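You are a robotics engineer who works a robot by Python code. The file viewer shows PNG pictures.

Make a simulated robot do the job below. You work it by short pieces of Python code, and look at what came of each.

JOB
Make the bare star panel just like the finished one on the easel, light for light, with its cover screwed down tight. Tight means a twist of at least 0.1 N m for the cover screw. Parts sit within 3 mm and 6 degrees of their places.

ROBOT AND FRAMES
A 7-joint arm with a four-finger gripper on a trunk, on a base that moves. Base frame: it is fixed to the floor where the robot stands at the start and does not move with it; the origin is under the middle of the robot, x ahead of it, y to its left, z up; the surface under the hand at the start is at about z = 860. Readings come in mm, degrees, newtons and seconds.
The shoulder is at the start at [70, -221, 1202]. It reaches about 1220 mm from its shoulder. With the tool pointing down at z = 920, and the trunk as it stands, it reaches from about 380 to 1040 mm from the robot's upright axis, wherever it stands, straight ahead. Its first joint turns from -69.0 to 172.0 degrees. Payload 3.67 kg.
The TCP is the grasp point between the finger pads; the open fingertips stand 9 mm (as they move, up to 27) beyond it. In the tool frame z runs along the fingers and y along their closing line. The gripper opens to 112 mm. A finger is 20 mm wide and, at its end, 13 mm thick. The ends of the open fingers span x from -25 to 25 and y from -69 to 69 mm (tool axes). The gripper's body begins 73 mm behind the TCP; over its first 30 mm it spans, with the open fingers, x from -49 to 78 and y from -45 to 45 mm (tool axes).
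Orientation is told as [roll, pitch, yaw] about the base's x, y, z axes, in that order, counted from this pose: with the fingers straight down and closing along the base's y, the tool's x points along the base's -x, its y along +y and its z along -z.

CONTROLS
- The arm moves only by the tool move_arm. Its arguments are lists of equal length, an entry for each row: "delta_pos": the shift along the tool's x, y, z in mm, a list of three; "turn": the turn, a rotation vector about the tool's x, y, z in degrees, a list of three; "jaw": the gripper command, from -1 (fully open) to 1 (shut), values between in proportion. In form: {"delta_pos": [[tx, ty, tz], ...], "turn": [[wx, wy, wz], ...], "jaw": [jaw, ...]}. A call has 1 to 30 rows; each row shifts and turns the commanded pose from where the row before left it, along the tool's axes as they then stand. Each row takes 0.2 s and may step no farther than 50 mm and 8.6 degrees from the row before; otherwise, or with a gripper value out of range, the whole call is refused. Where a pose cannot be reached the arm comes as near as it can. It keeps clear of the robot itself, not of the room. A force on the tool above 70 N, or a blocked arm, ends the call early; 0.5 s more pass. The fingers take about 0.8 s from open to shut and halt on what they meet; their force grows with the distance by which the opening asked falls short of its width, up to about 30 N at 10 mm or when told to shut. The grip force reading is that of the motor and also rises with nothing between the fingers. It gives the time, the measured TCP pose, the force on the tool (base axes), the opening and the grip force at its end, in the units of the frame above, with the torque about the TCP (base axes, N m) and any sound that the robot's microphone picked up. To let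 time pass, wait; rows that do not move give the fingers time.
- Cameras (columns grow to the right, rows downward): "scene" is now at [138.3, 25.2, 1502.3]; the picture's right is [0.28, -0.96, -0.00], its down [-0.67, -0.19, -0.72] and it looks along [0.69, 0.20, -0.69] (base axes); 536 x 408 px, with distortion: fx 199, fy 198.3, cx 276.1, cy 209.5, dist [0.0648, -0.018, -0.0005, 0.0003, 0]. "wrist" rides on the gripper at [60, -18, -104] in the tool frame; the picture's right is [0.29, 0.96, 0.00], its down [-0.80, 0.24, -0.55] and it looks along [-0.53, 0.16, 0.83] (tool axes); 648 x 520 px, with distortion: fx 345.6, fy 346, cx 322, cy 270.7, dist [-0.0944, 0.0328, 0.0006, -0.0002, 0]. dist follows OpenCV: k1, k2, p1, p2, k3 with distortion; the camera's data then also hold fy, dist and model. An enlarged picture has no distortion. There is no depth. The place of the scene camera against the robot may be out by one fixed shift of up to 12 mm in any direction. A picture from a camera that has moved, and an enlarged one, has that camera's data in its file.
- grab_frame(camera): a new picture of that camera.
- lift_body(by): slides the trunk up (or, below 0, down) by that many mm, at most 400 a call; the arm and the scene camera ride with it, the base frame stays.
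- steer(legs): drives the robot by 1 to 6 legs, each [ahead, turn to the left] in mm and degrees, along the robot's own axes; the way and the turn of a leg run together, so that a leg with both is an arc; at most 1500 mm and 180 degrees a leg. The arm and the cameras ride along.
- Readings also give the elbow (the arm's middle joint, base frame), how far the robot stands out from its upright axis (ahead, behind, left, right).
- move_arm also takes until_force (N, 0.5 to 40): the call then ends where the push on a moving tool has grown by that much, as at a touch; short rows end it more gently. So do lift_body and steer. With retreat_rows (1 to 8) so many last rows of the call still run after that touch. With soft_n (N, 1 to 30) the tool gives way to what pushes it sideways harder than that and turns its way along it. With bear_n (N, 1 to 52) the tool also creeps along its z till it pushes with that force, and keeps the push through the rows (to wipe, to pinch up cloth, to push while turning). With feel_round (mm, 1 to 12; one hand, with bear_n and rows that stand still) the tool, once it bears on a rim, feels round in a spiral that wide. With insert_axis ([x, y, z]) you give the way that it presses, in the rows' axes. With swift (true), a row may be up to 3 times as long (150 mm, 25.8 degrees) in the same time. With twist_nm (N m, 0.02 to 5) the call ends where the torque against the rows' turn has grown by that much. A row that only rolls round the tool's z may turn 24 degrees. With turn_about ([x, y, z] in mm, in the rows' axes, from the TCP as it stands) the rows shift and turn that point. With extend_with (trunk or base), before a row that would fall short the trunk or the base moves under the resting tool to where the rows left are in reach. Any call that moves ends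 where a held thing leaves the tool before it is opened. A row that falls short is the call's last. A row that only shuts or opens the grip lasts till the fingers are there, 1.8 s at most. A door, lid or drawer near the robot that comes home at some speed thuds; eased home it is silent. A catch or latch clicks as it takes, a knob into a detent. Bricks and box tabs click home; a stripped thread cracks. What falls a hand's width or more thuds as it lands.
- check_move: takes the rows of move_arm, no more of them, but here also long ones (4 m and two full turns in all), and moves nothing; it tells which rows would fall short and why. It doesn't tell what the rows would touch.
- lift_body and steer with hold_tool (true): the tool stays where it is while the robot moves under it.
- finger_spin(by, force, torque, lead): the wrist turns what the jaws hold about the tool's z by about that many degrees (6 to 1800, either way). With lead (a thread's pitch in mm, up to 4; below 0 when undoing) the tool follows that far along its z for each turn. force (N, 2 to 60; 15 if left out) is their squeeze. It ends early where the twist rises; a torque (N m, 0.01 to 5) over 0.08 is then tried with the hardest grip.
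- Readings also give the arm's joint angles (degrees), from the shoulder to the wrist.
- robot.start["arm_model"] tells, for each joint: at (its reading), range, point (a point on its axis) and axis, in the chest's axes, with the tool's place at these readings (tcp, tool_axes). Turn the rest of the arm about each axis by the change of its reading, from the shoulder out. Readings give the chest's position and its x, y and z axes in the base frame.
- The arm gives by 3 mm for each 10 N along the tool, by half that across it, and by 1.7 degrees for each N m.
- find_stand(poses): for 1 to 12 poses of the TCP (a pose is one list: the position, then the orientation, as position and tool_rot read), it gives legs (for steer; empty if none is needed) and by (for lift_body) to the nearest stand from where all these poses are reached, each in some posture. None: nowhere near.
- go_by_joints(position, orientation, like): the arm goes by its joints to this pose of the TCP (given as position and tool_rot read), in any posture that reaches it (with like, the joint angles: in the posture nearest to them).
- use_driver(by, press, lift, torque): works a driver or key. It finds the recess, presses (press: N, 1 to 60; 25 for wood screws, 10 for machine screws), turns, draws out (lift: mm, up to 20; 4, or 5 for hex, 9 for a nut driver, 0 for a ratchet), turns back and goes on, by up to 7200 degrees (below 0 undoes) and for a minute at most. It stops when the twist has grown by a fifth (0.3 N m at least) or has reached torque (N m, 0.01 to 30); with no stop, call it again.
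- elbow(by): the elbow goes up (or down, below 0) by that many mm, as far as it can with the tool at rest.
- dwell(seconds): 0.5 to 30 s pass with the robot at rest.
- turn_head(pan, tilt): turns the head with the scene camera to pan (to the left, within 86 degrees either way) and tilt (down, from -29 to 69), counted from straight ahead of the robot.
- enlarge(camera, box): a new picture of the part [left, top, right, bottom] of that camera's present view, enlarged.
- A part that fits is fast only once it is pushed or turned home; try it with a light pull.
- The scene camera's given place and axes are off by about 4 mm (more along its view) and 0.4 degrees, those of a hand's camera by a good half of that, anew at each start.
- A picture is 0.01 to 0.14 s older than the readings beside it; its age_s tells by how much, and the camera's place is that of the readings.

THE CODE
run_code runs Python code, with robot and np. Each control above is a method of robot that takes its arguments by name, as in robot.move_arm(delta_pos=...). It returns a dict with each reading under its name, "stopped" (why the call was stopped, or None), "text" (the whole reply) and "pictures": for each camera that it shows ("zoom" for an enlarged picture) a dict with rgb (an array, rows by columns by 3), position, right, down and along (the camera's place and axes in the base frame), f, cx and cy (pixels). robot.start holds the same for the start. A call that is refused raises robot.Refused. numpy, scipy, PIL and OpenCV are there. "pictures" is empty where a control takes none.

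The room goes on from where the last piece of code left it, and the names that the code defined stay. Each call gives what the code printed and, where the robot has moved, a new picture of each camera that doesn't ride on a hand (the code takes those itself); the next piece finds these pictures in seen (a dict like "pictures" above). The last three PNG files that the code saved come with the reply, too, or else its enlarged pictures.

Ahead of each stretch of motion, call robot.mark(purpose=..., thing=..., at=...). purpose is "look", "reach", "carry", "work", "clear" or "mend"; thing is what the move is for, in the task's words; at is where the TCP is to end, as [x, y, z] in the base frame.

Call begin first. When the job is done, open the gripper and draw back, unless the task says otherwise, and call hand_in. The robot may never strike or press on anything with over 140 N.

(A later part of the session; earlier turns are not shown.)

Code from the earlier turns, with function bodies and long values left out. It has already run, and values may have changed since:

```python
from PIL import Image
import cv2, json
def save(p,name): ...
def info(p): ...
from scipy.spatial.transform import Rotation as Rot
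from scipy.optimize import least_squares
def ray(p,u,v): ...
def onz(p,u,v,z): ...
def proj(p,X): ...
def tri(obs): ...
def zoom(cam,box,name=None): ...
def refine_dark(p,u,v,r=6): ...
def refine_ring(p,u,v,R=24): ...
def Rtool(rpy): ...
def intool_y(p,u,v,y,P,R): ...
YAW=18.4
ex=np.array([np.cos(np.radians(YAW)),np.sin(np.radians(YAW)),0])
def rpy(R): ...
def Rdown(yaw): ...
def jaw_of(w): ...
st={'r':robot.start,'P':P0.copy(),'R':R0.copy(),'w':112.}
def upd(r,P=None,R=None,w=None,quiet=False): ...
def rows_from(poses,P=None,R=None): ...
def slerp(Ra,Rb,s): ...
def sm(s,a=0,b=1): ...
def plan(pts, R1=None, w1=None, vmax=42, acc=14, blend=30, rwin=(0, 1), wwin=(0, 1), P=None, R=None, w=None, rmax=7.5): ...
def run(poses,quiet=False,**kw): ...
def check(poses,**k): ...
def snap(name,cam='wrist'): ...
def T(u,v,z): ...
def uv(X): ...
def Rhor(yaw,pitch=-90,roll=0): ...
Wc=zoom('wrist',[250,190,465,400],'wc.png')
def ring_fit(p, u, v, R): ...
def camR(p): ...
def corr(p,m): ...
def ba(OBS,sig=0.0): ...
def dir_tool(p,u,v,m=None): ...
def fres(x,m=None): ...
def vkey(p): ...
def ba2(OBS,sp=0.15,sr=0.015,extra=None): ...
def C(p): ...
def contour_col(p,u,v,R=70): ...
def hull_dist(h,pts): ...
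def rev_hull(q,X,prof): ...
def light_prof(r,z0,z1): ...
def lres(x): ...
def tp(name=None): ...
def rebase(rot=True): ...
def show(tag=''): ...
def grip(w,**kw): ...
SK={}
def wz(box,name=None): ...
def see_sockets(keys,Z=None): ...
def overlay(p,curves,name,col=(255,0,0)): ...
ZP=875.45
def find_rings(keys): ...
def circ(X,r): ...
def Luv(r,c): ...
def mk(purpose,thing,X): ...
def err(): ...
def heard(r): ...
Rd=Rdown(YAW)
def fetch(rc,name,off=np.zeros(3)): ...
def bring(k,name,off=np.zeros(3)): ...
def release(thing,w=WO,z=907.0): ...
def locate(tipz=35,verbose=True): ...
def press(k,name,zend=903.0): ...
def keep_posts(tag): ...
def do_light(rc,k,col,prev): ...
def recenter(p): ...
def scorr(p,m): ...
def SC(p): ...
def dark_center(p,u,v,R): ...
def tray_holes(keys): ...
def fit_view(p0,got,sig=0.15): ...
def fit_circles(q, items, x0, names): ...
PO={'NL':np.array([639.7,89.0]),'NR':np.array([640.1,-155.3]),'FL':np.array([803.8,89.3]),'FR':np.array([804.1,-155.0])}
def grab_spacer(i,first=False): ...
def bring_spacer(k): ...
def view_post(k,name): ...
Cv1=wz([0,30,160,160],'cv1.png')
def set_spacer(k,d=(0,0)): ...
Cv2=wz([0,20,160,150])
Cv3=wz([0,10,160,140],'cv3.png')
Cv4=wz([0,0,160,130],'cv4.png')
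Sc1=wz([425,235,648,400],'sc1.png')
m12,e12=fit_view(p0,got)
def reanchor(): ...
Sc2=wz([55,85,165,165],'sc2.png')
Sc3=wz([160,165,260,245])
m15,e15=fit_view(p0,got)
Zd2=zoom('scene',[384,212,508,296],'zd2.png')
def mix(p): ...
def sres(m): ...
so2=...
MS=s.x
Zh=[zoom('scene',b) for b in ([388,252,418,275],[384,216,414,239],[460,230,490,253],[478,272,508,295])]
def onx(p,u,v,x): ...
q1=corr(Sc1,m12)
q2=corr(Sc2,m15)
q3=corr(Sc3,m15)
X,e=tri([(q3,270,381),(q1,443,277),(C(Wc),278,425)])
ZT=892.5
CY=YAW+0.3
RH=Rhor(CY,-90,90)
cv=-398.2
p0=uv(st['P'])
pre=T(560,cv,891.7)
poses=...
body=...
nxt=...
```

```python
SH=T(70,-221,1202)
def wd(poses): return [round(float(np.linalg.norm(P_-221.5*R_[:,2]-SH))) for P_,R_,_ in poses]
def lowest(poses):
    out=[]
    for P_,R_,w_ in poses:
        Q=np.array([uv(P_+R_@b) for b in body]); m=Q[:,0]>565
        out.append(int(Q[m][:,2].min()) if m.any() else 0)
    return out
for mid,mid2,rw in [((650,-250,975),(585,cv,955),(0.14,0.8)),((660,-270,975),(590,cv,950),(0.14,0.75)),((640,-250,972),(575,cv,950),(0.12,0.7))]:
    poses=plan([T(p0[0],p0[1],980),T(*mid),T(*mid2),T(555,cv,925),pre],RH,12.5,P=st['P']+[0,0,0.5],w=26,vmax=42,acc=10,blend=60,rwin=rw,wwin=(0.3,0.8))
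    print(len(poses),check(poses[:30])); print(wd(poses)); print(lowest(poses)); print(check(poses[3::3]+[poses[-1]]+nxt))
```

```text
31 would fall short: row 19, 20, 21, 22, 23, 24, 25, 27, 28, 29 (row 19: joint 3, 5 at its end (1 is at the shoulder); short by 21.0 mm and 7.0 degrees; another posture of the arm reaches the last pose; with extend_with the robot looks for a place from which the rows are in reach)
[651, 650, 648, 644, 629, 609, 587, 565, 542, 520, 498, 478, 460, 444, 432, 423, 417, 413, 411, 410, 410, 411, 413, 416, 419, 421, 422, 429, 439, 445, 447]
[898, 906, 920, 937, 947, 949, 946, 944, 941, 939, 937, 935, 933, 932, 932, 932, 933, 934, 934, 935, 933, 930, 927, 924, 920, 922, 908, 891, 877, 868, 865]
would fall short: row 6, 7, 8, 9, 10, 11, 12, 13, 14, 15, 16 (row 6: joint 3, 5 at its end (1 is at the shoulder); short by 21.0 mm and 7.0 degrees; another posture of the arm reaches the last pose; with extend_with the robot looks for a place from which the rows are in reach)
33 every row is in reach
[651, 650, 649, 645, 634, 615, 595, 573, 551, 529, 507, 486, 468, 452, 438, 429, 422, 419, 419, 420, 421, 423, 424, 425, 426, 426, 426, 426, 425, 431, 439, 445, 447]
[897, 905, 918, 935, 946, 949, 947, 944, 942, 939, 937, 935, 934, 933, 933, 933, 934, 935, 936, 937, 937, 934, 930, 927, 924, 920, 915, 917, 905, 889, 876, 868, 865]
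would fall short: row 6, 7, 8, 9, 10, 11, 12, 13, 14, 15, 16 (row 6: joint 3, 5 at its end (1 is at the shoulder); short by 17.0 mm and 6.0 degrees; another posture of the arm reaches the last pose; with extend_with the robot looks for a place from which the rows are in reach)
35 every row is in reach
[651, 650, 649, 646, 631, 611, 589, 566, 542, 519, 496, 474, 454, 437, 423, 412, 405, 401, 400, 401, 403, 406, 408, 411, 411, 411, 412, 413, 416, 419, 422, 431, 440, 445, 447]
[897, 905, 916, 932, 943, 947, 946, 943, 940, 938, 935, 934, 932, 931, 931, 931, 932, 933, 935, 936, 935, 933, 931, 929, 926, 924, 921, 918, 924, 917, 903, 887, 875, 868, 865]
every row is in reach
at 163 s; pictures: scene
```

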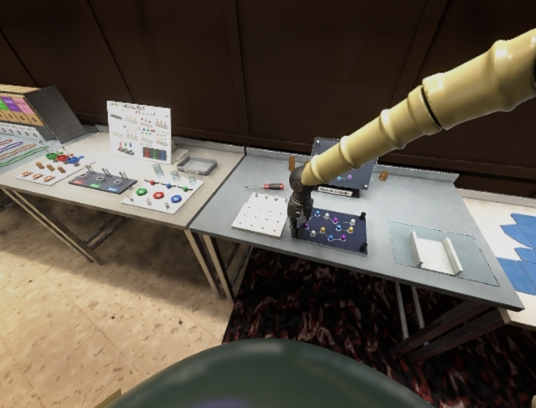

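```python
AM=robot.start['arm_model']; Q0=np.array(AM['at']); QR=np.array(AM['range']); APT=np.array(AM['point']); AAX=np.array(AM['axis']); AAX=AAX/np.linalg.norm(AAX,axis=1)[:,None]
def fk(q,full=False):
    R=np.eye(3); t=np.zeros(3); pts=[]
    for i in range(7):
        pts.append(R@APT[i]+t)
        Ri=Rot.from_rotvec(AAX[i]*np.radians(q[i]-Q0[i])).as_matrix(); ti=APT[i]-Ri@APT[i]
        t=R@ti+t; R=R@Ri
    Rc=np.array(st['r']['chest axes']).T; c=np.array(st['r']['chest position'])
    P=Rc@(R@np.array(AM['tcp'])+t)+c; Rt=Rc@R@np.array(AM['tool_axes']).T
    return (P,Rt,[Rc@p+c for p in pts]) if full else (P,Rt)
qn=np.array(st['r']['joint angles']); print(qn,uv(fk(qn)[0]),rpy(fk(qn)[1]))
def ik(P,R,q0,wq=0.002,mid=0.0):
    def res(q):
        p,r=fk(q); return np.r_[p-P,Rot.from_matrix(R.T@r).as_rotvec(degrees=True)*3,wq*(q-q0),mid*((q-QR.mean(1))/(QR[:,1]-QR[:,0])*2)**3]
    s=least_squares(res,np.clip(q0,QR[:,0]+.1,QR[:,1]-.1),bounds=(QR[:,0],QR[:,1])); return s.x,np.linalg.norm(s.fun[:6])
rng=np.random.default_rng(0)
for roll in (90,-90):
  for nm,P_ in (('grasp',T(602.5,cv,891.7)),('place',T(620,-33,910))):
    sols=[]
    for i in range(40):
        q,e=ik(P_,Rhor(CY,-90,roll),rng.uniform(QR[:,0],QR[:,1]))
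        if e<0.5: sols.append(q)
    sols.sort(key=lambda q:-np.min(np.minimum(q-QR[:,0],QR[:,1]-q)))
    print(roll,nm)
    for q in sols[:7]: print('  ',q.round(0),'elbow',uv(fk(q,True)[2][3]).round(0))
```

```text
[124.6   3.8  42.4 107.4 -58.  -43.4  74.1] [640.18  88.14 920.24] [ 0.11 -0.15 18.22]
90 grasp
   [  13.   82.  124.  132.  127.  -58. -151.] elbow [ 111. -734. 1108.]
   [  29.   83.  107.  132.  127.  -60. -150.] elbow [ 125. -735. 1122.]
   [  46.   83.   89.  132.  127.  -62. -148.] elbow [ 137. -736. 1135.]
   [  57.   83.   77.  132.  127.  -63. -147.] elbow [ 145. -736. 1143.]
   [  78.   82.   55.  132.  127.  -65. -145.] elbow [ 163. -734. 1160.]
   [  3.  81. 135. 132. -53.  57.  27.] elbow [ 100. -733. 1096.]
   [ 13.  82. 124. 132. -53.  58.  29.] elbow [ 111. -734. 1107.]
90 place
   [ 38.  37. 101. 131. -45.  86.  -9.] elbow [ 341. -510.  862.]
   [ 47.  38.  91. 131. -42.  92.  -3.] elbow [ 387. -515.  910.]
   [ 70.  34.  67. 131. -32. 104.  13.] elbow [ 487. -489. 1039.]
   [  74.   33.   63.  131.  150. -106. -163.] elbow [ 502. -479. 1062.]
   [  2.  18. 139. 131. 130. -57. 144.] elbow [ 117. -365.  703.]
   [  73.   33.   64.  131.  149. -105. -165.] elbow [ 497. -483. 1054.]
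   [  1.  17. 140. 131. -50.  55. -38.] elbow [ 106. -353.  699.]
-90 grasp
   [  4.  81. 134. 132. 127. -57.  27.] elbow [ 101. -733. 1097.]
   [  9.  82. 128. 132. 127. -58.  28.] elbow [ 107. -734. 1104.]
   [ 29.  83. 107. 132. 127. -60.  30.] elbow [ 125. -735. 1122.]
   [ 53.  83.  82. 132. 127. -63.  33.] elbow [ 142. -736. 1140.]
   [ 79.  82.  54. 132. 127. -66.  35.] elbow [ 165. -734. 1162.]
   [ 90.  80.  42. 132. 127. -68.  37.] elbow [ 179. -732. 1175.]
   [113.  67.  12. 132. 130. -80.  47.] elbow [ 273. -701. 1251.]
-90 place
   [ 33.  36. 106. 131. 134. -83. -12.] elbow [ 317. -503.  839.]
   [ 34.  37. 104. 131. 134. -84. -11.] elbow [ 325. -506.  846.]
   [ 45.  38.  94. 131. 137. -90.  -4.] elbow [ 376. -515.  897.]
   [  66.   36.   71.  131.  145. -102.   10.] elbow [ 469. -499. 1012.]
   [  83.   28.   53.  131.  -24.  111. -154.] elbow [ 538. -441. 1127.]
   [  92.   21.   44.  131.  -15.  114. -143.] elbow [ 565. -387. 1192.]
   [  91.   21.   44.  131.  164. -114.   36.] elbow [ 563. -392. 1187.]
at 163 s; pictures: none, as the robot has not moved
```

```python
qa,e=ik(T(p0[0],p0[1],975),Rd,qn); print(qa.round(0),e)
for zpre,upre in ((935,555),(960,555)):
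  for j1 in (60,78,90):
    qb,e=ik(T(upre,cv,zpre),RH,np.array([j1,82,133-j1,134,-53,62,33.]),wq=0.01); print('to',qb.round(0),round(e,2))
    ps=[(*fk(qa+(qb-qa)*f),20) for f in np.linspace(0,1,13)]
    print('  ',[uv(p[0]).round(0).tolist() for p in ps]); print('  ',lowest(ps))
```

```text
[128.   6.  45. 108. -55. -48.  72.] 1.3375909499650922e-05
to [ 61.  90.  74. 140. -53.  63.  31.] 0.0
   [[640.0, 89.0, 975.0], [626.0, 100.0, 951.0], [617.0, 107.0, 938.0], [613.0, 105.0, 933.0], [616.0, 92.0, 934.0], [624.0, 66.0, 936.0], [634.0, 27.0, 937.0], [642.0, -25.0, 936.0], [645.0, -89.0, 933.0], [639.0, -162.0, 929.0], [623.0, -240.0, 926.0], [595.0, -320.0, 927.0], [555.0, -398.0, 935.0]]
   [947, 917, 899, 893, 893, 896, 900, 900, 890, 882, 878, 889, 908]
to [ 79.  90.  56. 140. -53.  63.  31.] 0.0
   [[640.0, 89.0, 975.0], [635.0, 87.0, 956.0], [633.0, 83.0, 943.0], [633.0, 73.0, 937.0], [637.0, 55.0, 935.0], [643.0, 28.0, 935.0], [648.0, -10.0, 935.0], [652.0, -57.0, 935.0], [651.0, -115.0, 935.0], [643.0, -180.0, 933.0], [625.0, -251.0, 931.0], [596.0, -325.0, 931.0], [555.0, -398.0, 935.0]]
   [947, 922, 906, 897, 895, 896, 898, 901, 901, 893, 888, 894, 908]
to [ 91.  89.  44. 140. -53.  63.  31.] 0.0
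   [[640.0, 89.0, 975.0], [642.0, 78.0, 959.0], [644.0, 66.0, 948.0], [647.0, 50.0, 941.0], [651.0, 27.0, 938.0], [656.0, -2.0, 937.0], [659.0, -39.0, 937.0], [660.0, -85.0, 938.0], [657.0, -138.0, 938.0], [646.0, -198.0, 937.0], [627.0, -263.0, 935.0], [597.0, -331.0, 934.0], [555.0, -398.0, 935.0]]
   [947, 926, 911, 903, 899, 899, 901, 903, 905, 901, 895, 898, 908]
to [ 62.  91.  75. 142. -50.  61.  29.] 0.0
   [[640.0, 89.0, 975.0], [624.0, 100.0, 953.0], [614.0, 107.0, 942.0], [610.0, 104.0, 940.0], [613.0, 91.0, 943.0], [621.0, 65.0, 948.0], [631.0, 25.0, 952.0], [639.0, -27.0, 953.0], [643.0, -91.0, 952.0], [638.0, -164.0, 950.0], [622.0, -242.0, 949.0], [594.0, -322.0, 951.0], [555.0, -398.0, 960.0]]
   [947, 919, 904, 900, 903, 909, 915, 917, 909, 903, 901, 913, 933]
to [ 80.  92.  58. 142. -50.  61.  29.] 0.0
   [[640.0, 89.0, 975.0], [634.0, 87.0, 958.0], [630.0, 82.0, 948.0], [630.0, 72.0, 944.0], [633.0, 54.0, 945.0], [638.0, 27.0, 947.0], [644.0, -11.0, 951.0], [649.0, -58.0, 954.0], [648.0, -116.0, 955.0], [641.0, -181.0, 955.0], [624.0, -252.0, 955.0], [595.0, -325.0, 956.0], [555.0, -398.0, 960.0]]
   [947, 924, 910, 905, 905, 909, 914, 919, 920, 914, 911, 919, 933]
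to [ 92.  92.  46. 142. -50.  60.  28.] 0.0
   [[640.0, 89.0, 975.0], [640.0, 78.0, 961.0], [641.0, 65.0, 953.0], [643.0, 49.0, 949.0], [647.0, 27.0, 948.0], [651.0, -2.0, 950.0], [655.0, -40.0, 953.0], [656.0, -85.0, 956.0], [653.0, -138.0, 958.0], [643.0, -199.0, 959.0], [625.0, -264.0, 959.0], [596.0, -331.0, 959.0], [555.0, -398.0, 960.0]]
   [947, 928, 916, 910, 910, 912, 917, 922, 926, 923, 918, 923, 933]
at 163 s; pictures: none, as the robot has not moved
```

```python
Pa=T(645,30,1035); Pb=T(560,cv,940)
qa,e=ik(Pa,Rd,qn); qb,e=ik(Pb,RH,np.array([85,88,50,139,-53,62,32.]),wq=0.01); print(qa.round(0),qb.round(0))
ps=[(*fk(qa+(qb-qa)*f),20) for f in np.linspace(0,1,13)]
print([uv(p[0]).round(0).tolist() for p in ps]); lw=lowest(ps); print(lw)
if min(lw[:-2])>922:
    release('spacer',w=26,z=922.5)
    mk('reach','cover',T(602.5,cv,891.7))
    r=run(plan([T(p0[0],p0[1],990),Pa],Rd,12.5,vmax=45,acc=14,blend=35,wwin=(0.55,1)))
    r=robot.go_by_joints(position=[float(x) for x in Pb],orientation=[float(x) for x in rpy(RH)],like=[float(x) for x in qb]); upd(r,Pb,RH); print(r['text']); show()
    tp('w17')
```

```text
[133.  14.  45. 111. -53. -53.  67.] [ 85.  90.  50. 140. -52.  62.  31.]
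[[645.0, 30.0, 1035.0], [644.0, 30.0, 1010.0], [643.0, 28.0, 992.0], [644.0, 21.0, 979.0], [647.0, 7.0, 972.0], [651.0, -15.0, 967.0], [656.0, -47.0, 964.0], [658.0, -89.0, 960.0], [655.0, -139.0, 956.0], [646.0, -198.0, 951.0], [629.0, -262.0, 946.0], [600.0, -330.0, 942.0], [560.0, -398.0, 940.0]]
[1007, 977, 955, 941, 934, 930, 928, 927, 924, 914, 904, 905, 913]
at 163 s; pictures: none, as the robot has not moved
```

```python
Pa=T(645,30,1035); Pb=T(568,cv,955)
qa,e=ik(Pa,Rd,qn); qb,e=ik(Pb,RH,np.array([85,88,50,139,-53,62,32.]),wq=0.01); print(qa.round(0),qb.round(0))
ps=[(*fk(qa+(qb-qa)*f),20) for f in np.linspace(0,1,13)]
lw=lowest(ps); print(lw)
if min(lw[:9])>925 and min(lw)>912:
    release('spacer',w=26,z=922.5)
    mk('reach','cover',T(602.5,cv,891.7))
    r=run(plan([T(p0[0],p0[1],990),Pa],Rd,12.5,vmax=45,acc=14,blend=35,wwin=(0.55,1)))
    r=robot.go_by_joints(position=[float(x) for x in Pb],orientation=[float(x) for x in rpy(RH)],like=[float(x) for x in qb]); upd(r,Pb,RH); print(r['text']); show()
    tp('w17')
```

```text
[133.  14.  45. 111. -53. -53.  67.] [ 87.  90.  52. 140. -50.  61.  29.]
[1007, 979, 959, 947, 942, 940, 940, 940, 938, 929, 920, 921, 928]
t 165.3 pos [601.1, 230.9, 1036.5] rot [0.3, -0.3, 18.1] F [0.4, -1.0, 0.0] T [0.02, 0.01, 0.02] w 12.4 g 0.0 stop None | cmd [ 602.56  232.06 1035.  ]
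t 171.1 pos [665.6, -198.6, 955.0] rot [89.9, 0.1, -71.2] F [0.0, 0.2, 0.3] T [-0.01, -0.01, 0.04] w 12.4 g 0.1 stop None | cmd [ 664.65 -198.55  955.  ]
time_s: 171.1
position: [665.6, -198.6, 955.0]
tool_rot: [89.9, 0.1, -71.2]
wrist_force: [0.0, 0.2, 0.3]
torque: [-0.01, -0.01, 0.04]
gripper_width: 12.4
grasp_force: 0.1
joint angles: [97.7, 90.0, 40.4, 139.9, -49.9, 60.7, 29.5]
elbow: [324.6, -672.3, 1176.4]
trunk travel left (down, up): [-650.0, 190.0]
robot x, y, heading: [2.1, -1.9, 18.2]
stands out: [597.0, 280.0, 300.0, 825.0]
chest position: [0.6, -0.5, 1205.4]
chest axes: [[0.95, 0.3123, -0.0003], [-0.3123, 0.95, 0.0005], [0.0004, -0.0004, 1.0]]
head pan, tilt: [16.1, 43.9]
 true [ 568.21 -397.33  953.61] rpy [ 89.9   -0.08 -71.15] cmd [ 568.  -398.2  955. ]
at 171 s; pictures: scene, w17.png
```

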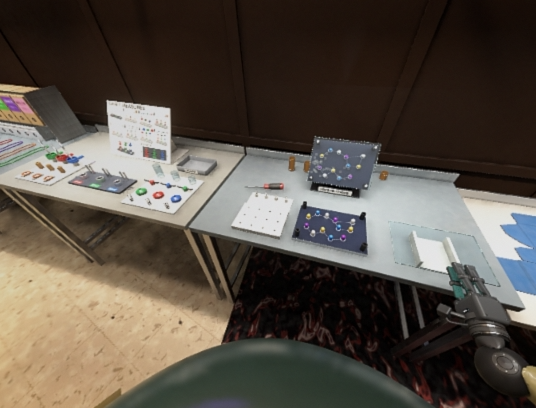

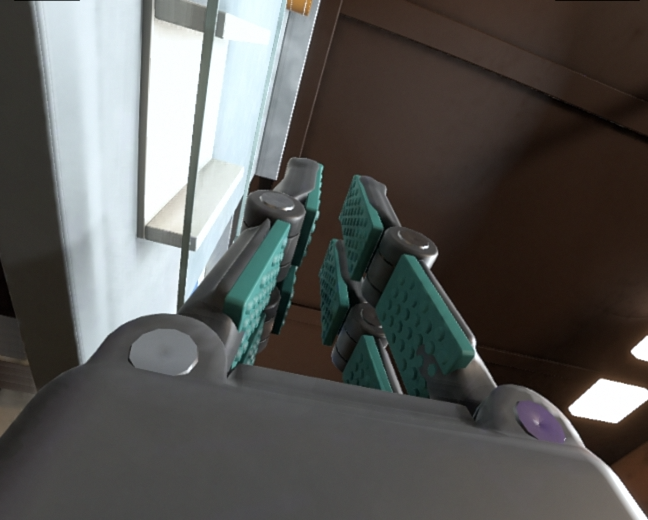

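```python
We2=wz([20,0,300,330]); We2['chain']=st['P'].copy(); q=mix(We2)
def line(a_,b,n=30): return np.linspace(T(*a_),T(*b),n)
def overlay2(p,curves,name,col=(255,0,0)):
    im=p['rgb'].copy()
    for c in curves: cv2.polylines(im,[np.round(np.clip(np.array(c),-2000,3000)*16).astype(np.int32)],False,col,1,cv2.LINE_AA,4)
    Image.fromarray(im).save(name)
overlay2(We2,[proj(q,line((604.6,-330,z),(605.5,-540,z))) for z in (888,891.8)]+[proj(q,line((571,-330,860),(571,-600,860)))],'o.png')
save(We2,'we2.png')
Pn=zoom('scene',[286,196,378,264],'pn.png')
```

```text
at 171 s; pictures: o.png, we2.png, pn.png
```

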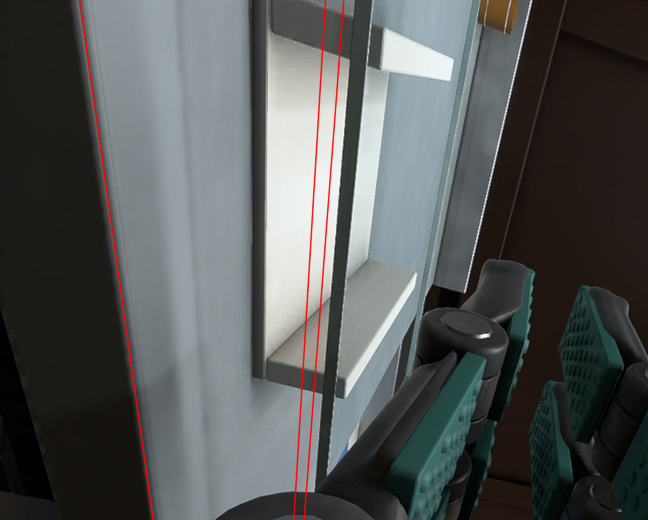

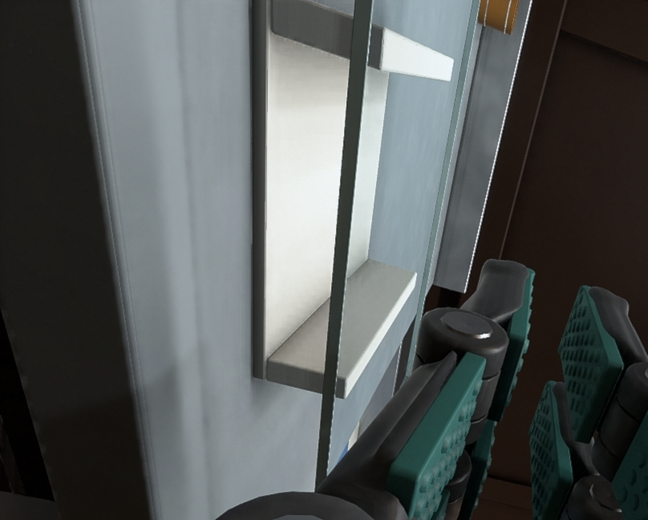

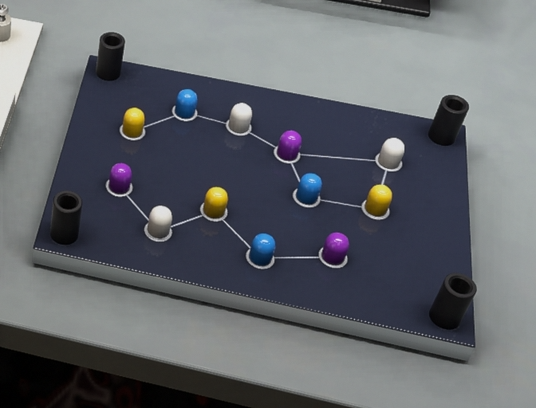

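```python
def onu(q,c,u0):
    o,d=ray(q,*c); t=(u0-o@ex)/(d@ex); return uv(o+t*d)
for c in [(374,2),(355,2),(356,200),(340,200),(329,470),(318,470)]: print(c,onu(q,c,603.7))
ZC=898.0
cor=[uv(onz(mix(Cv3),475,192,ZC)),uv(onz(mix(Cv4),279,230,ZC)),uv(onz(mix(Cv1),490,459,ZC))]; print(cor)
print('holes',uv(onz(mix(Cv3),313,320,ZC)),uv(onz(mix(Cv4),91,386,ZC)),uv(onz(mix(Cv1),318,256,ZC)),uv(onz(mix(Cv2),94,318,ZC)))
print('hole size',np.linalg.norm(onz(mix(Cv4),43,378,ZC)-onz(mix(Cv4),138,398,ZC)))
so2=[o for o in so2 if o[0] is not Zd2]
s=least_squares(sres,MS,loss='soft_l1'); MS=s.x; print(MS)
def corners_scene(Zs,pts,z): return np.array([uv(onz(SC(p),*c,z))[:2] for p,c in zip(Zs,pts)])
cc=corners_scene([Zh[0],Zh[1],Zh[2],Zh[3]],[(156,594-408),(113,95),(777-536,120),(909-536,655-408)],ZC); print(cc,cc.mean(0))
print('holes',corners_scene([Zh[0],Zh[1],Zh[2],Zh[3]],[(234,548-408),(193,162),(717-536,162),(761-536,551-408)],ZC-2))
# panel's corners and spacer tops in the same camera
print('spacers',corners_scene([Pn]*4,[(66,202),(111,39),(454,104),(460,287)],907.9))
```

```text
(374, 2) [ 603.7  -329.98  898.48]
(355, 2) [ 603.7  -331.18  894.54]
(356, 200) [ 603.7  -371.31  899.07]
(340, 200) [ 603.7  -372.51  895.1 ]
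(329, 470) [ 603.7  -463.6   899.55]
(318, 470) [ 603.7  -464.73  895.82]
[array([ 603.13, -253.52,  898.  ]), array([ 603.  , -252.68,  898.  ]), array([ 802.85, -251.81,  898.  ])]
holes [ 621.45 -271.61  898.  ] [ 620.85 -270.42  898.  ] [ 785.1  -269.79  898.  ] [ 784.72 -269.46  898.  ]
hole size 7.976718918477722
[-4.36  5.49 -1.31  0.23 -0.34 -0.24]
[[ 601.07 -252.75]
 [ 800.85 -252.92]
 [ 801.76 -532.41]
 [ 601.91 -533.05]] [ 701.4  -392.78]
holes [[ 619.53 -271.28]
 [ 783.95 -270.74]
 [ 785.45 -515.91]
 [ 620.82 -516.45]]
spacers [[ 639.63   90.87]
 [ 806.73   91.58]
 [ 805.83 -154.78]
 [ 640.07 -154.96]]
at 171 s; pictures: none, as the robot has not moved
```

```python
cv=-393.0; CY=YAW+0.25; RH=Rhor(CY,-90,90)
st['P']=st['P']+T(0.3,0.4,-0.6)
tgt=T(601.5,cv,897.2)
mk('reach','cover',tgt)
poses=plan([T(565,cv,897.2),T(573,cv,897.2)],RH,14,vmax=25,acc=8,blend=8); print(check(poses))
r=run(poses); show()
We3=wz([200,60,420,300]); We3['chain']=st['P'].copy(); q=mix(We3)
overlay2(We3,[proj(q,line((603.3,-330,z),(604.2,-540,z))) for z in (894.8,898.7)],'o.png')
```

```text
every row is in reach
t 172.7 pos [668.4, -193.0, 897.3] rot [89.9, 0.1, -71.1] F [0.4, -0.5, 0.6] T [-0.01, -0.01, -0.01] w 13.1 g 0.1 stop None | cmd [ 667.76 -192.04  897.2 ]
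 true [ 573.36 -392.92  897.32] rpy [ 90.1    0.06 -71.07] cmd [ 573.  -393.   897.2]
at 173 s; pictures: scene, o.png
```

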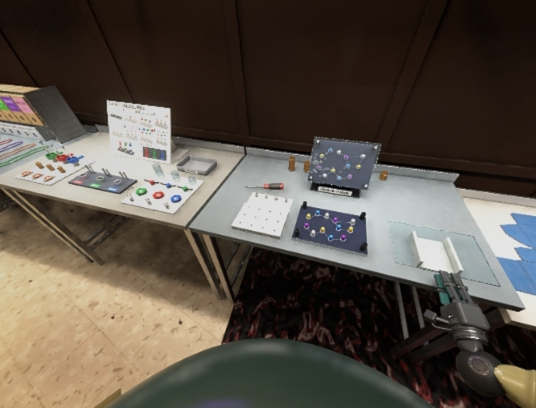

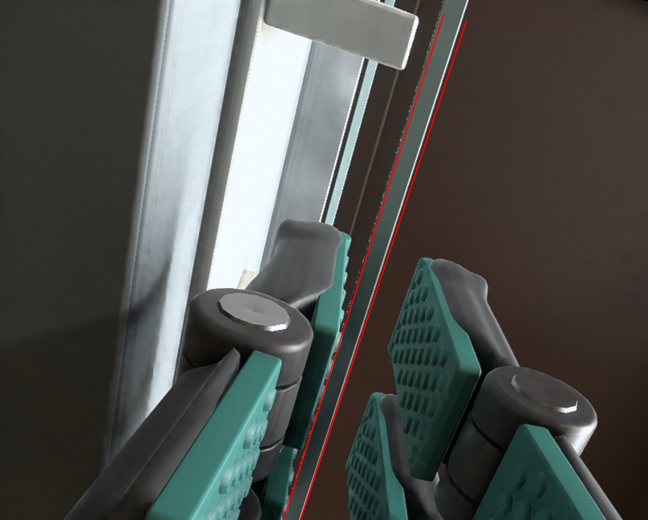

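```python
tgt=T(601.3,cv,896.6)
r=run(plan([tgt],RH,14,vmax=8,acc=5),until_force=6); show()
if not r['stopped']:
    r=grip(0); show()
    Zk=zoom('scene',[384,212,508,306]); 
    mk('carry','cover',T(620,-33,910))
    r=run(plan([T(601.3,cv,935)],RH,0,vmax=14,acc=5)); show()
    tp('w18'); Zl=zoom('scene',[384,202,518,306],'zl.png'); We4=wz([230,0,430,240],'we4.png')
```

```text
t 174.5 pos [694.6, -183.6, 896.8] rot [90.0, 0.1, -71.1] F [-0.9, -0.1, -0.6] T [0.05, 0.0, 0.01] w 13.1 g 0.1 stop None | cmd [ 694.61 -183.11  896.6 ]
 true [ 601.53 -392.31  896.56] rpy [ 90.01   0.05 -71.04] cmd [ 601.3 -393.   896.6]
t 175.1 pos [694.5, -183.1, 897.2] rot [90.0, 0.1, -71.6] F [0.0, 0.1, 0.7] T [-0.15, 0.02, 0.07] w 4.2 g 28.0 stop None | cmd [ 694.61 -183.11  896.6 ]
 true [ 600.39 -393.34  896.97] rpy [ 90.05   0.01 -71.6 ] cmd [ 601.3 -393.   896.6]
t 176.7 pos [695.9, -182.7, 934.6] rot [90.0, 0.1, -71.5] F [1.4, 0.6, -2.4] T [-0.04, 0.26, 0.0] w 4.2 g 28.1 stop None | cmd [ 694.61 -183.11  935.  ]
 true [ 602.85 -393.58  934.28] rpy [ 90.01   0.04 -71.62] cmd [ 601.3 -393.   935. ]
at 177 s; pictures: scene, w18.png, zl.png, we4.png
```

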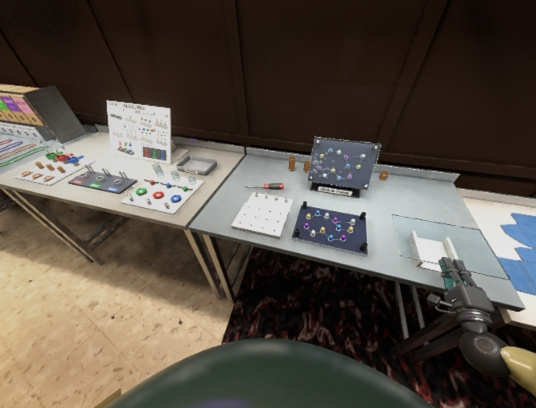

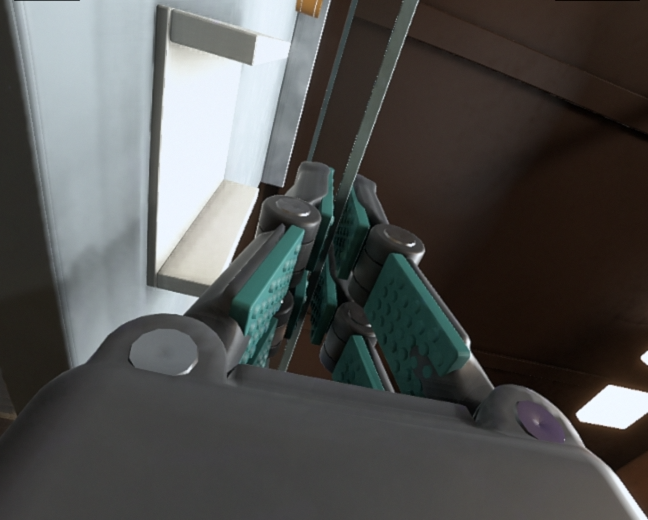

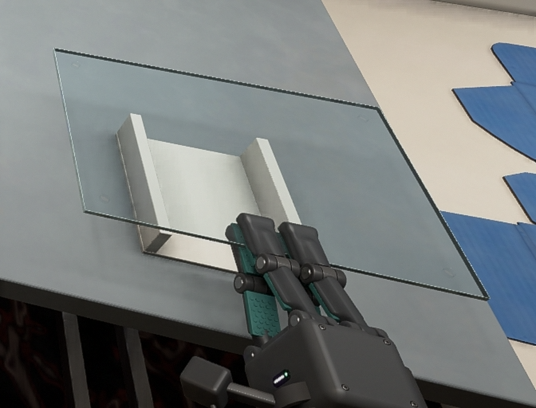

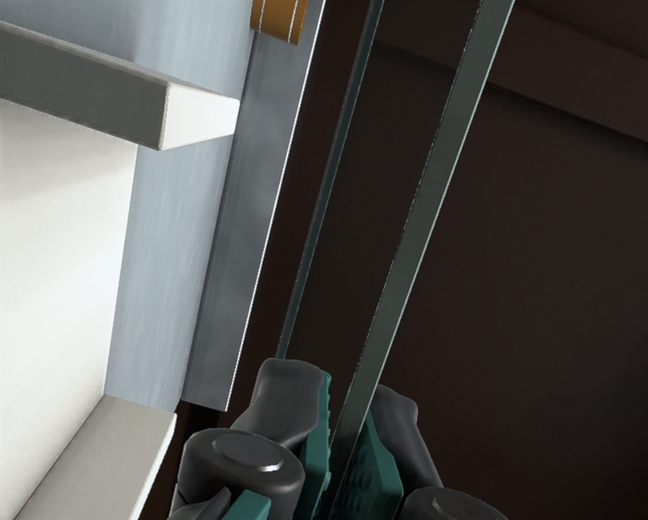

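```python
We4['chain']=st['P'].copy(); q=mix(We4)
for c in [(514,2),(481,2),(392,350),(365,350)]: print('near',onu(q,c,603.7))
for c in [(383,2),(371,2),(287,355),(277,355)]: print('far',onu(q,c,803.6))
print([uv(onz(SC(Zl),*c,937))[:2] for c in [(84,210),(54,49),(381,107),(489,297)]])
poses=plan([T(612,-250,940),T(619.8,-33,934),T(619.8,-33,918)],Rhor(YAW+0.1,-90,90),0,vmax=30,acc=6,blend=30)
print(len(poses),check(poses))
q_=np.array(st['r']['joint angles']); print(q_)
```

```text
near [ 603.7  -312.52  937.02]
near [ 603.7  -313.66  933.22]
near [ 603.7  -355.32  937.5 ]
near [ 603.7  -356.5   933.56]
far [ 803.6  -292.06  932.33]
far [ 803.6  -293.24  928.42]
far [ 803.6  -415.8   933.55]
far [ 803.6  -417.05  929.39]
[array([ 601.81, -252.03]), array([ 795.32, -250.08]), array([ 798.09, -529.81]), array([ 603.81, -532.73])]
18 every row is in reach
[ 97.9  83.1  38.7 135.7 -48.8  65.   33. ]
at 177 s; pictures: scene
```

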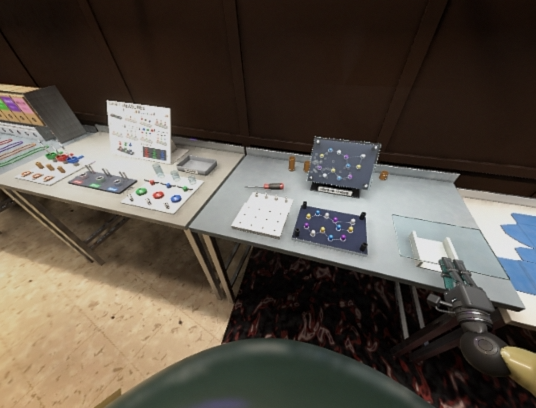

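```python
RC=Rhor(YAW+0.25,-91.3,90)@Rot.from_euler('z',0.4,degrees=True).as_matrix()
print(RC[:,2],RC[:,0])
poses=plan([T(612,-250,940),T(619.5,-33,934),T(619.5,-33,916.5)],RC,0,vmax=30,acc=6,blend=24)
print(check(poses))
mk('carry','cover',T(619.5,-33,910)); r=run(poses); show(); print(r['joint angles'])
tp('w19'); Pn2=zoom('scene',[286,192,378,264],'pn.png'); We5=wz([230,0,430,240],'we5.png'); We5['chain']=st['P'].copy()
```

```text
[0.95 0.32 0.02] [-0.32  0.95  0.01]
every row is in reach
t 180.5 pos [595.8, 162.4, 916.7] rot [91.4, 0.5, -71.4] F [0.2, -0.7, -2.3] T [-0.05, 0.25, 0.02] w 4.2 g 28.3 stop None | cmd [598.25 164.23 916.5 ]
 true [619.39 -32.08 916.02] rpy [ 91.49   0.34 -71.33] cmd [619.5 -33.  916.5]
[77.8, 30.7, 57.6, 130.7, -29.6, 108.4, 21.5]
at 181 s; pictures: scene, w19.png, pn.png, we5.png
```

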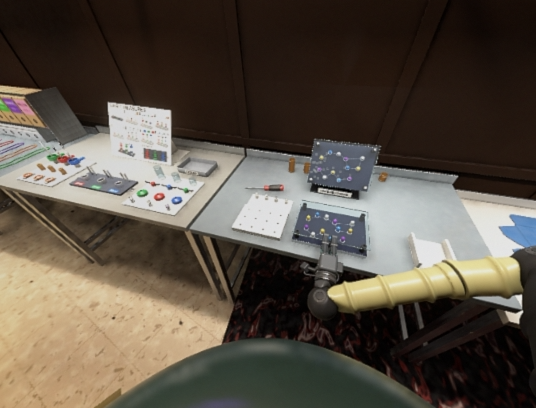

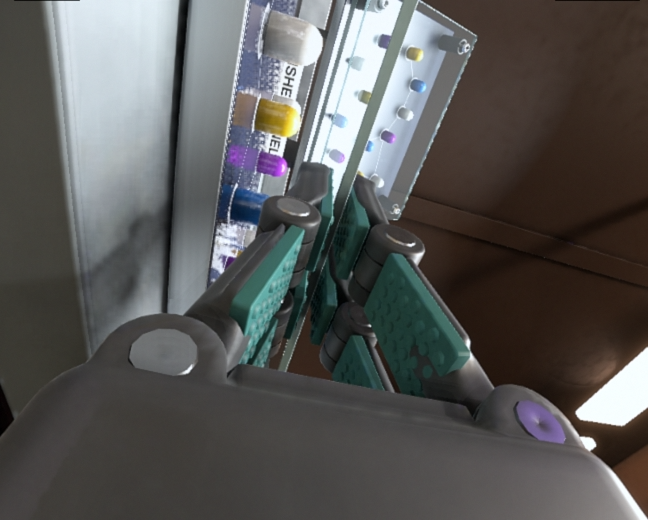

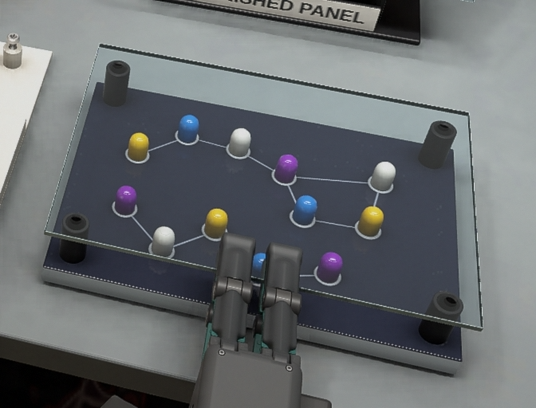

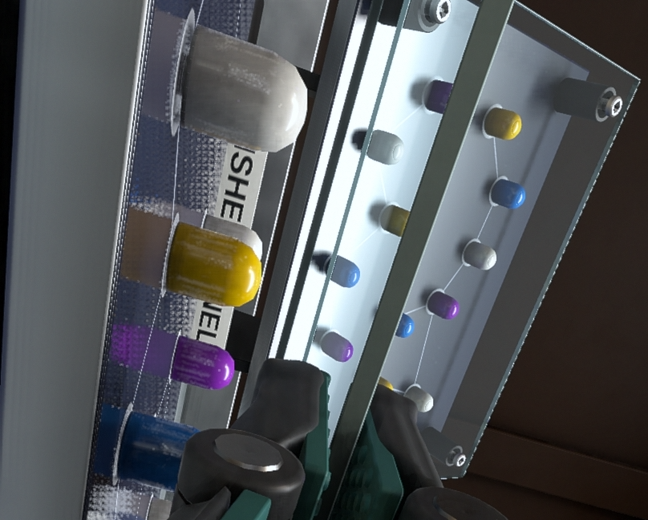

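```python
Md=wz([420,10,490,70],'md.png')
def corner_views(name):
    S_=robot.grab_frame(camera='scene')['pictures']['scene']; out={}
    for k in ('FL','FR','NL','NR'):
        c=proj(SC(S_),T(*PO[k],900)); out[k]=zoom('scene',[c[0]-12,c[1]-10,c[0]+13,c[1]+9])
    Image.fromarray(np.vstack([np.hstack([out['FL']['rgb'],out['FR']['rgb']]),np.hstack([out['NL']['rgb'],out['NR']['rgb']])])).save(name)
    return out
CV=corner_views('o.png')
q=mix(We5)
for c in [(516,2),(484,2),(392,350),(365,350)]: print('near',onu(q,c,622))
for c in [(409,2),(311,355),(303,355)]: print('far',onu(q,c,822))
```

```text
near [622.    48.18 919.52]
near [622.    47.06 915.78]
near [622.     4.93 919.51]
near [622.     3.78 915.52]
far [822.    72.11 928.27]
far [822.   -51.63 930.3 ]
far [822.   -52.59 926.95]
at 181 s; pictures: md.png, o.png
```

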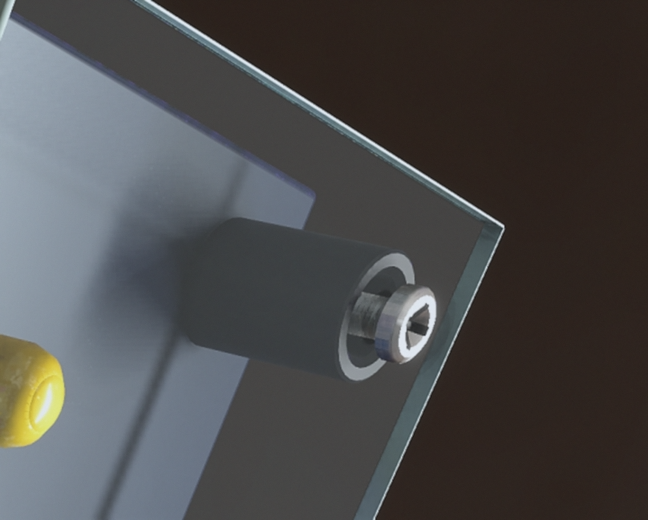

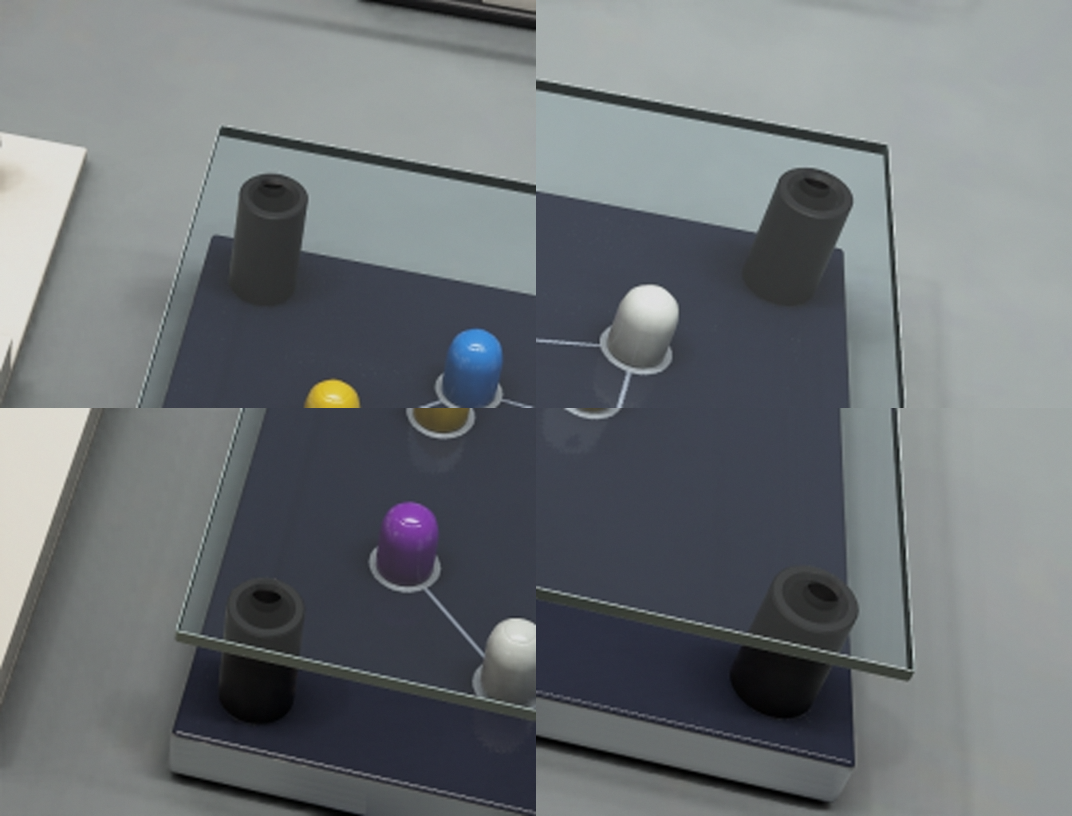

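```python
offs={'FL':(0,0),'FR':(536,0),'NL':(0,408),'NR':(536,408)}
sg={'FL':(1,1),'FR':(1,-1),'NL':(-1,1),'NR':(-1,-1)}
PC=np.array([722.2,-33.0]); PYAW=0.1
def rect(k,du,dv,c=PC,yaw=PYAW):
    a_=np.radians(yaw); x,y=sg[k][0]*du,sg[k][1]*dv; return c+[x*np.cos(a_)-y*np.sin(a_),x*np.sin(a_)+y*np.cos(a_)]
def fit_cover(CV,ref,cov,hol,zprior,zsig=0.5,tilt_sig=2.0):
    def cpt(x,k,du,dv,dz):
        R_=Rot.from_euler('xyz',[x[3],x[4],x[5]],degrees=True).as_matrix(); p=R_@[sg[k][0]*du+100,sg[k][1]*dv,dz]
        return T(x[0]+p[0],x[1]+p[1],x[2]+p[2])
    def res(y):
        m=y[:6]; x=y[6:12]; out=[]
        for k,X,c in ref: out+=list((proj(scorr(CV[k],m),X)-(np.array(c)-offs[k]))/1.2)
        for k,c in cov.items(): out+=list((proj(scorr(CV[k],m),cpt(x,k,100,140,0))-(np.array(c)-offs[k]))/1.2)
        for k,c in hol.items(): out+=list((proj(scorr(CV[k],m),cpt(x,k,82,122,-2))-(np.array(c)-offs[k]))/1.2)
        return np.array(out+list((m-MS)/[2,2,2,.2,.2,.2])+[(x[2]-zprior)/zsig,x[3]/tilt_sig,x[4]/tilt_sig])
    s=least_squares(res,np.r_[MS,622,-33,zprior,0,0,0],loss='soft_l1'); x=s.x[6:]
    print('cam',s.x[:6],'cover near-mid/top',x[:3],'roll,pitch,yaw',x[3:],'max res',np.abs(s.fun).max().round(1)); 
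    for k in sg: print(k,'hole-post',uv(cpt(x,k,82,122,-4))-[*rect(k,82,122),907.9])
    return s
ref=[('FL',T(*rect('FL',100,140),ZP),(212,236)),('FR',T(*rect('FR',100,140),ZP),(844,249)),('NL',T(*rect('NL',100,140),ZP),(171,734)),('NR',T(*rect('NR',100,140),ZP),(855,765)),
     ('FL',T(*rect('FL',82,122),907.9),(274,196)),('FR',T(*rect('FR',82,122),907.9),(819,193)),('NL',T(*rect('NL',82,122),907.9),(266,606)),('NR',T(*rect('NR',82,122),907.9),(813,601)),
     ('FL',T(*SK['A2'],ZP),(469,393)),('FR',T(*SK['A7'],ZP),(636,349)),('NL',T(*SK['B1'],ZP),(405,567))]
s=fit_cover(CV,ref,{'FL':(220,127),'FR':(888,146),'NL':(177,632),'NR':(913,671)},{'FL':(273,188.5),'FR':(817,186),'NL':(266,596),'NR':(822,595)},919.0); print(s.fun.round(1))
```

```text
cam [-2.49  7.27 -1.75  0.39 -0.43 -0.13] cover near-mid/top [618.11 -33.06 918.66] roll,pitch,yaw [0.58 0.07 0.32] max res 6.5
FL hole-post [-4.57  0.86  7.76]
FR hole-post [-3.63  0.88  5.29]
NL hole-post [-4.57  0.22  7.97]
NR hole-post [-3.62  0.24  5.5 ]
[ 1.6 -1.4  0.2 -0.7  0.8 -0.2  0.4  1.   0.8  5.6 -6.5  2.7  1.3  3.4  0.1  0.3 -1.7 -1.4 -1.7 -1.  -1.4 -1.   0.6  0.7  0.3  0.8 -0.5 -0.7  0.5
  0.6 -0.5 -1.7 -0.6 -0.6 -0.2  0.8  0.3 -0.9  0.9  0.9 -0.2  0.8 -0.5  0.6 -0.7  0.3  0. ]
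at 181 s; pictures: none, as the robot has not moved
```

```python
def ov_corners(CV,m,x,name,zs=907.9):
    ims={}
    for k in CV:
        q=scorr(CV[k],m); im=cv2.resize(CV[k]['rgb'],None,fx=1,fy=1); im=np.clip(im.astype(float)*1.5,0,255).astype(np.uint8)
        cs=[proj(q,circ(T(*rect(k,82,122),z),9.45)) for z in (ZP,zs)]
        for c in cs: cv2.polylines(im,[np.round(c*16).astype(np.int32)],True,(255,0,0),1,cv2.LINE_AA,4)
        ims[k]=im
    Image.fromarray(np.vstack([np.hstack([ims['FL'],ims['FR']]),np.hstack([ims['NL'],ims['NR']])])).resize((1608,1224),Image.BICUBIC).save(name)
ov_corners(CV,s.x[:6],s.x[6:],'o.png')
```

```text
at 181 s; pictures: o.png
```

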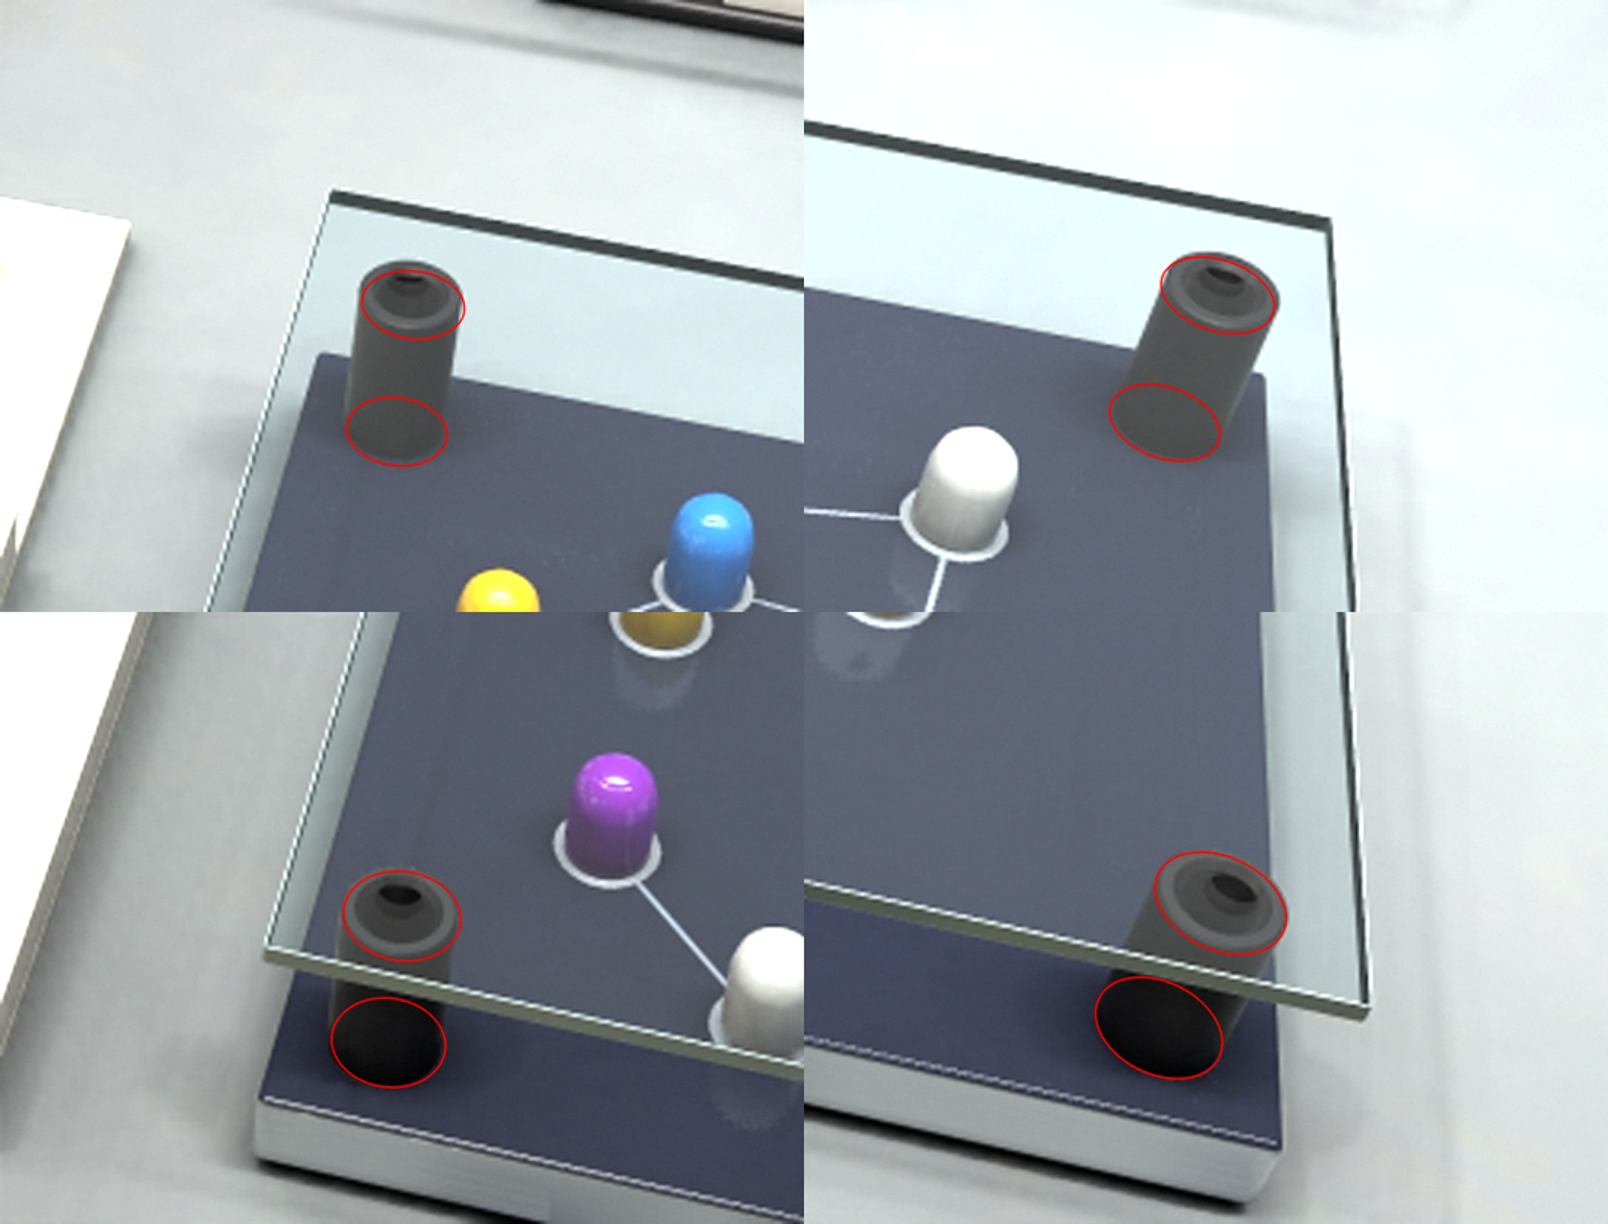

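```python
RC=Rhor(YAW+0.05,-91.3,90)@Rot.from_euler('z',-0.1,degrees=True).as_matrix()
P1=st['P']+T(3.4,-0.2,0); 
poses=[(st['P']+T(2.0,-0.1,-1.5),slerp(st['R'],RC,0.6),0),(P1+[0,0,-3.5],RC,0),(P1+[0,0,-5.5],RC,0),(P1+[0,0,-6.6],RC,0)]
r=run(poses); show()
CV=corner_views('o.png')
Image.open('o.png').resize((1608,1224),Image.BICUBIC).point(lambda v:min(255,int(v*1.4))).save('o.png')
```

```text
t 181.5 pos [601.2, 163.9, 913.2] rot [91.4, 0.0, -71.2] F [-0.6, 1.4, 7.4] T [-0.11, 0.14, 0.0] w 4.2 g 28.1 stop None | cmd [601.53 165.12 909.9 ]
 true [622.38 -32.63 912.65] rpy [ 91.59  -0.17 -71.3 ] cmd [622.9 -33.2 909.9]
at 182 s; pictures: scene, o.png
```

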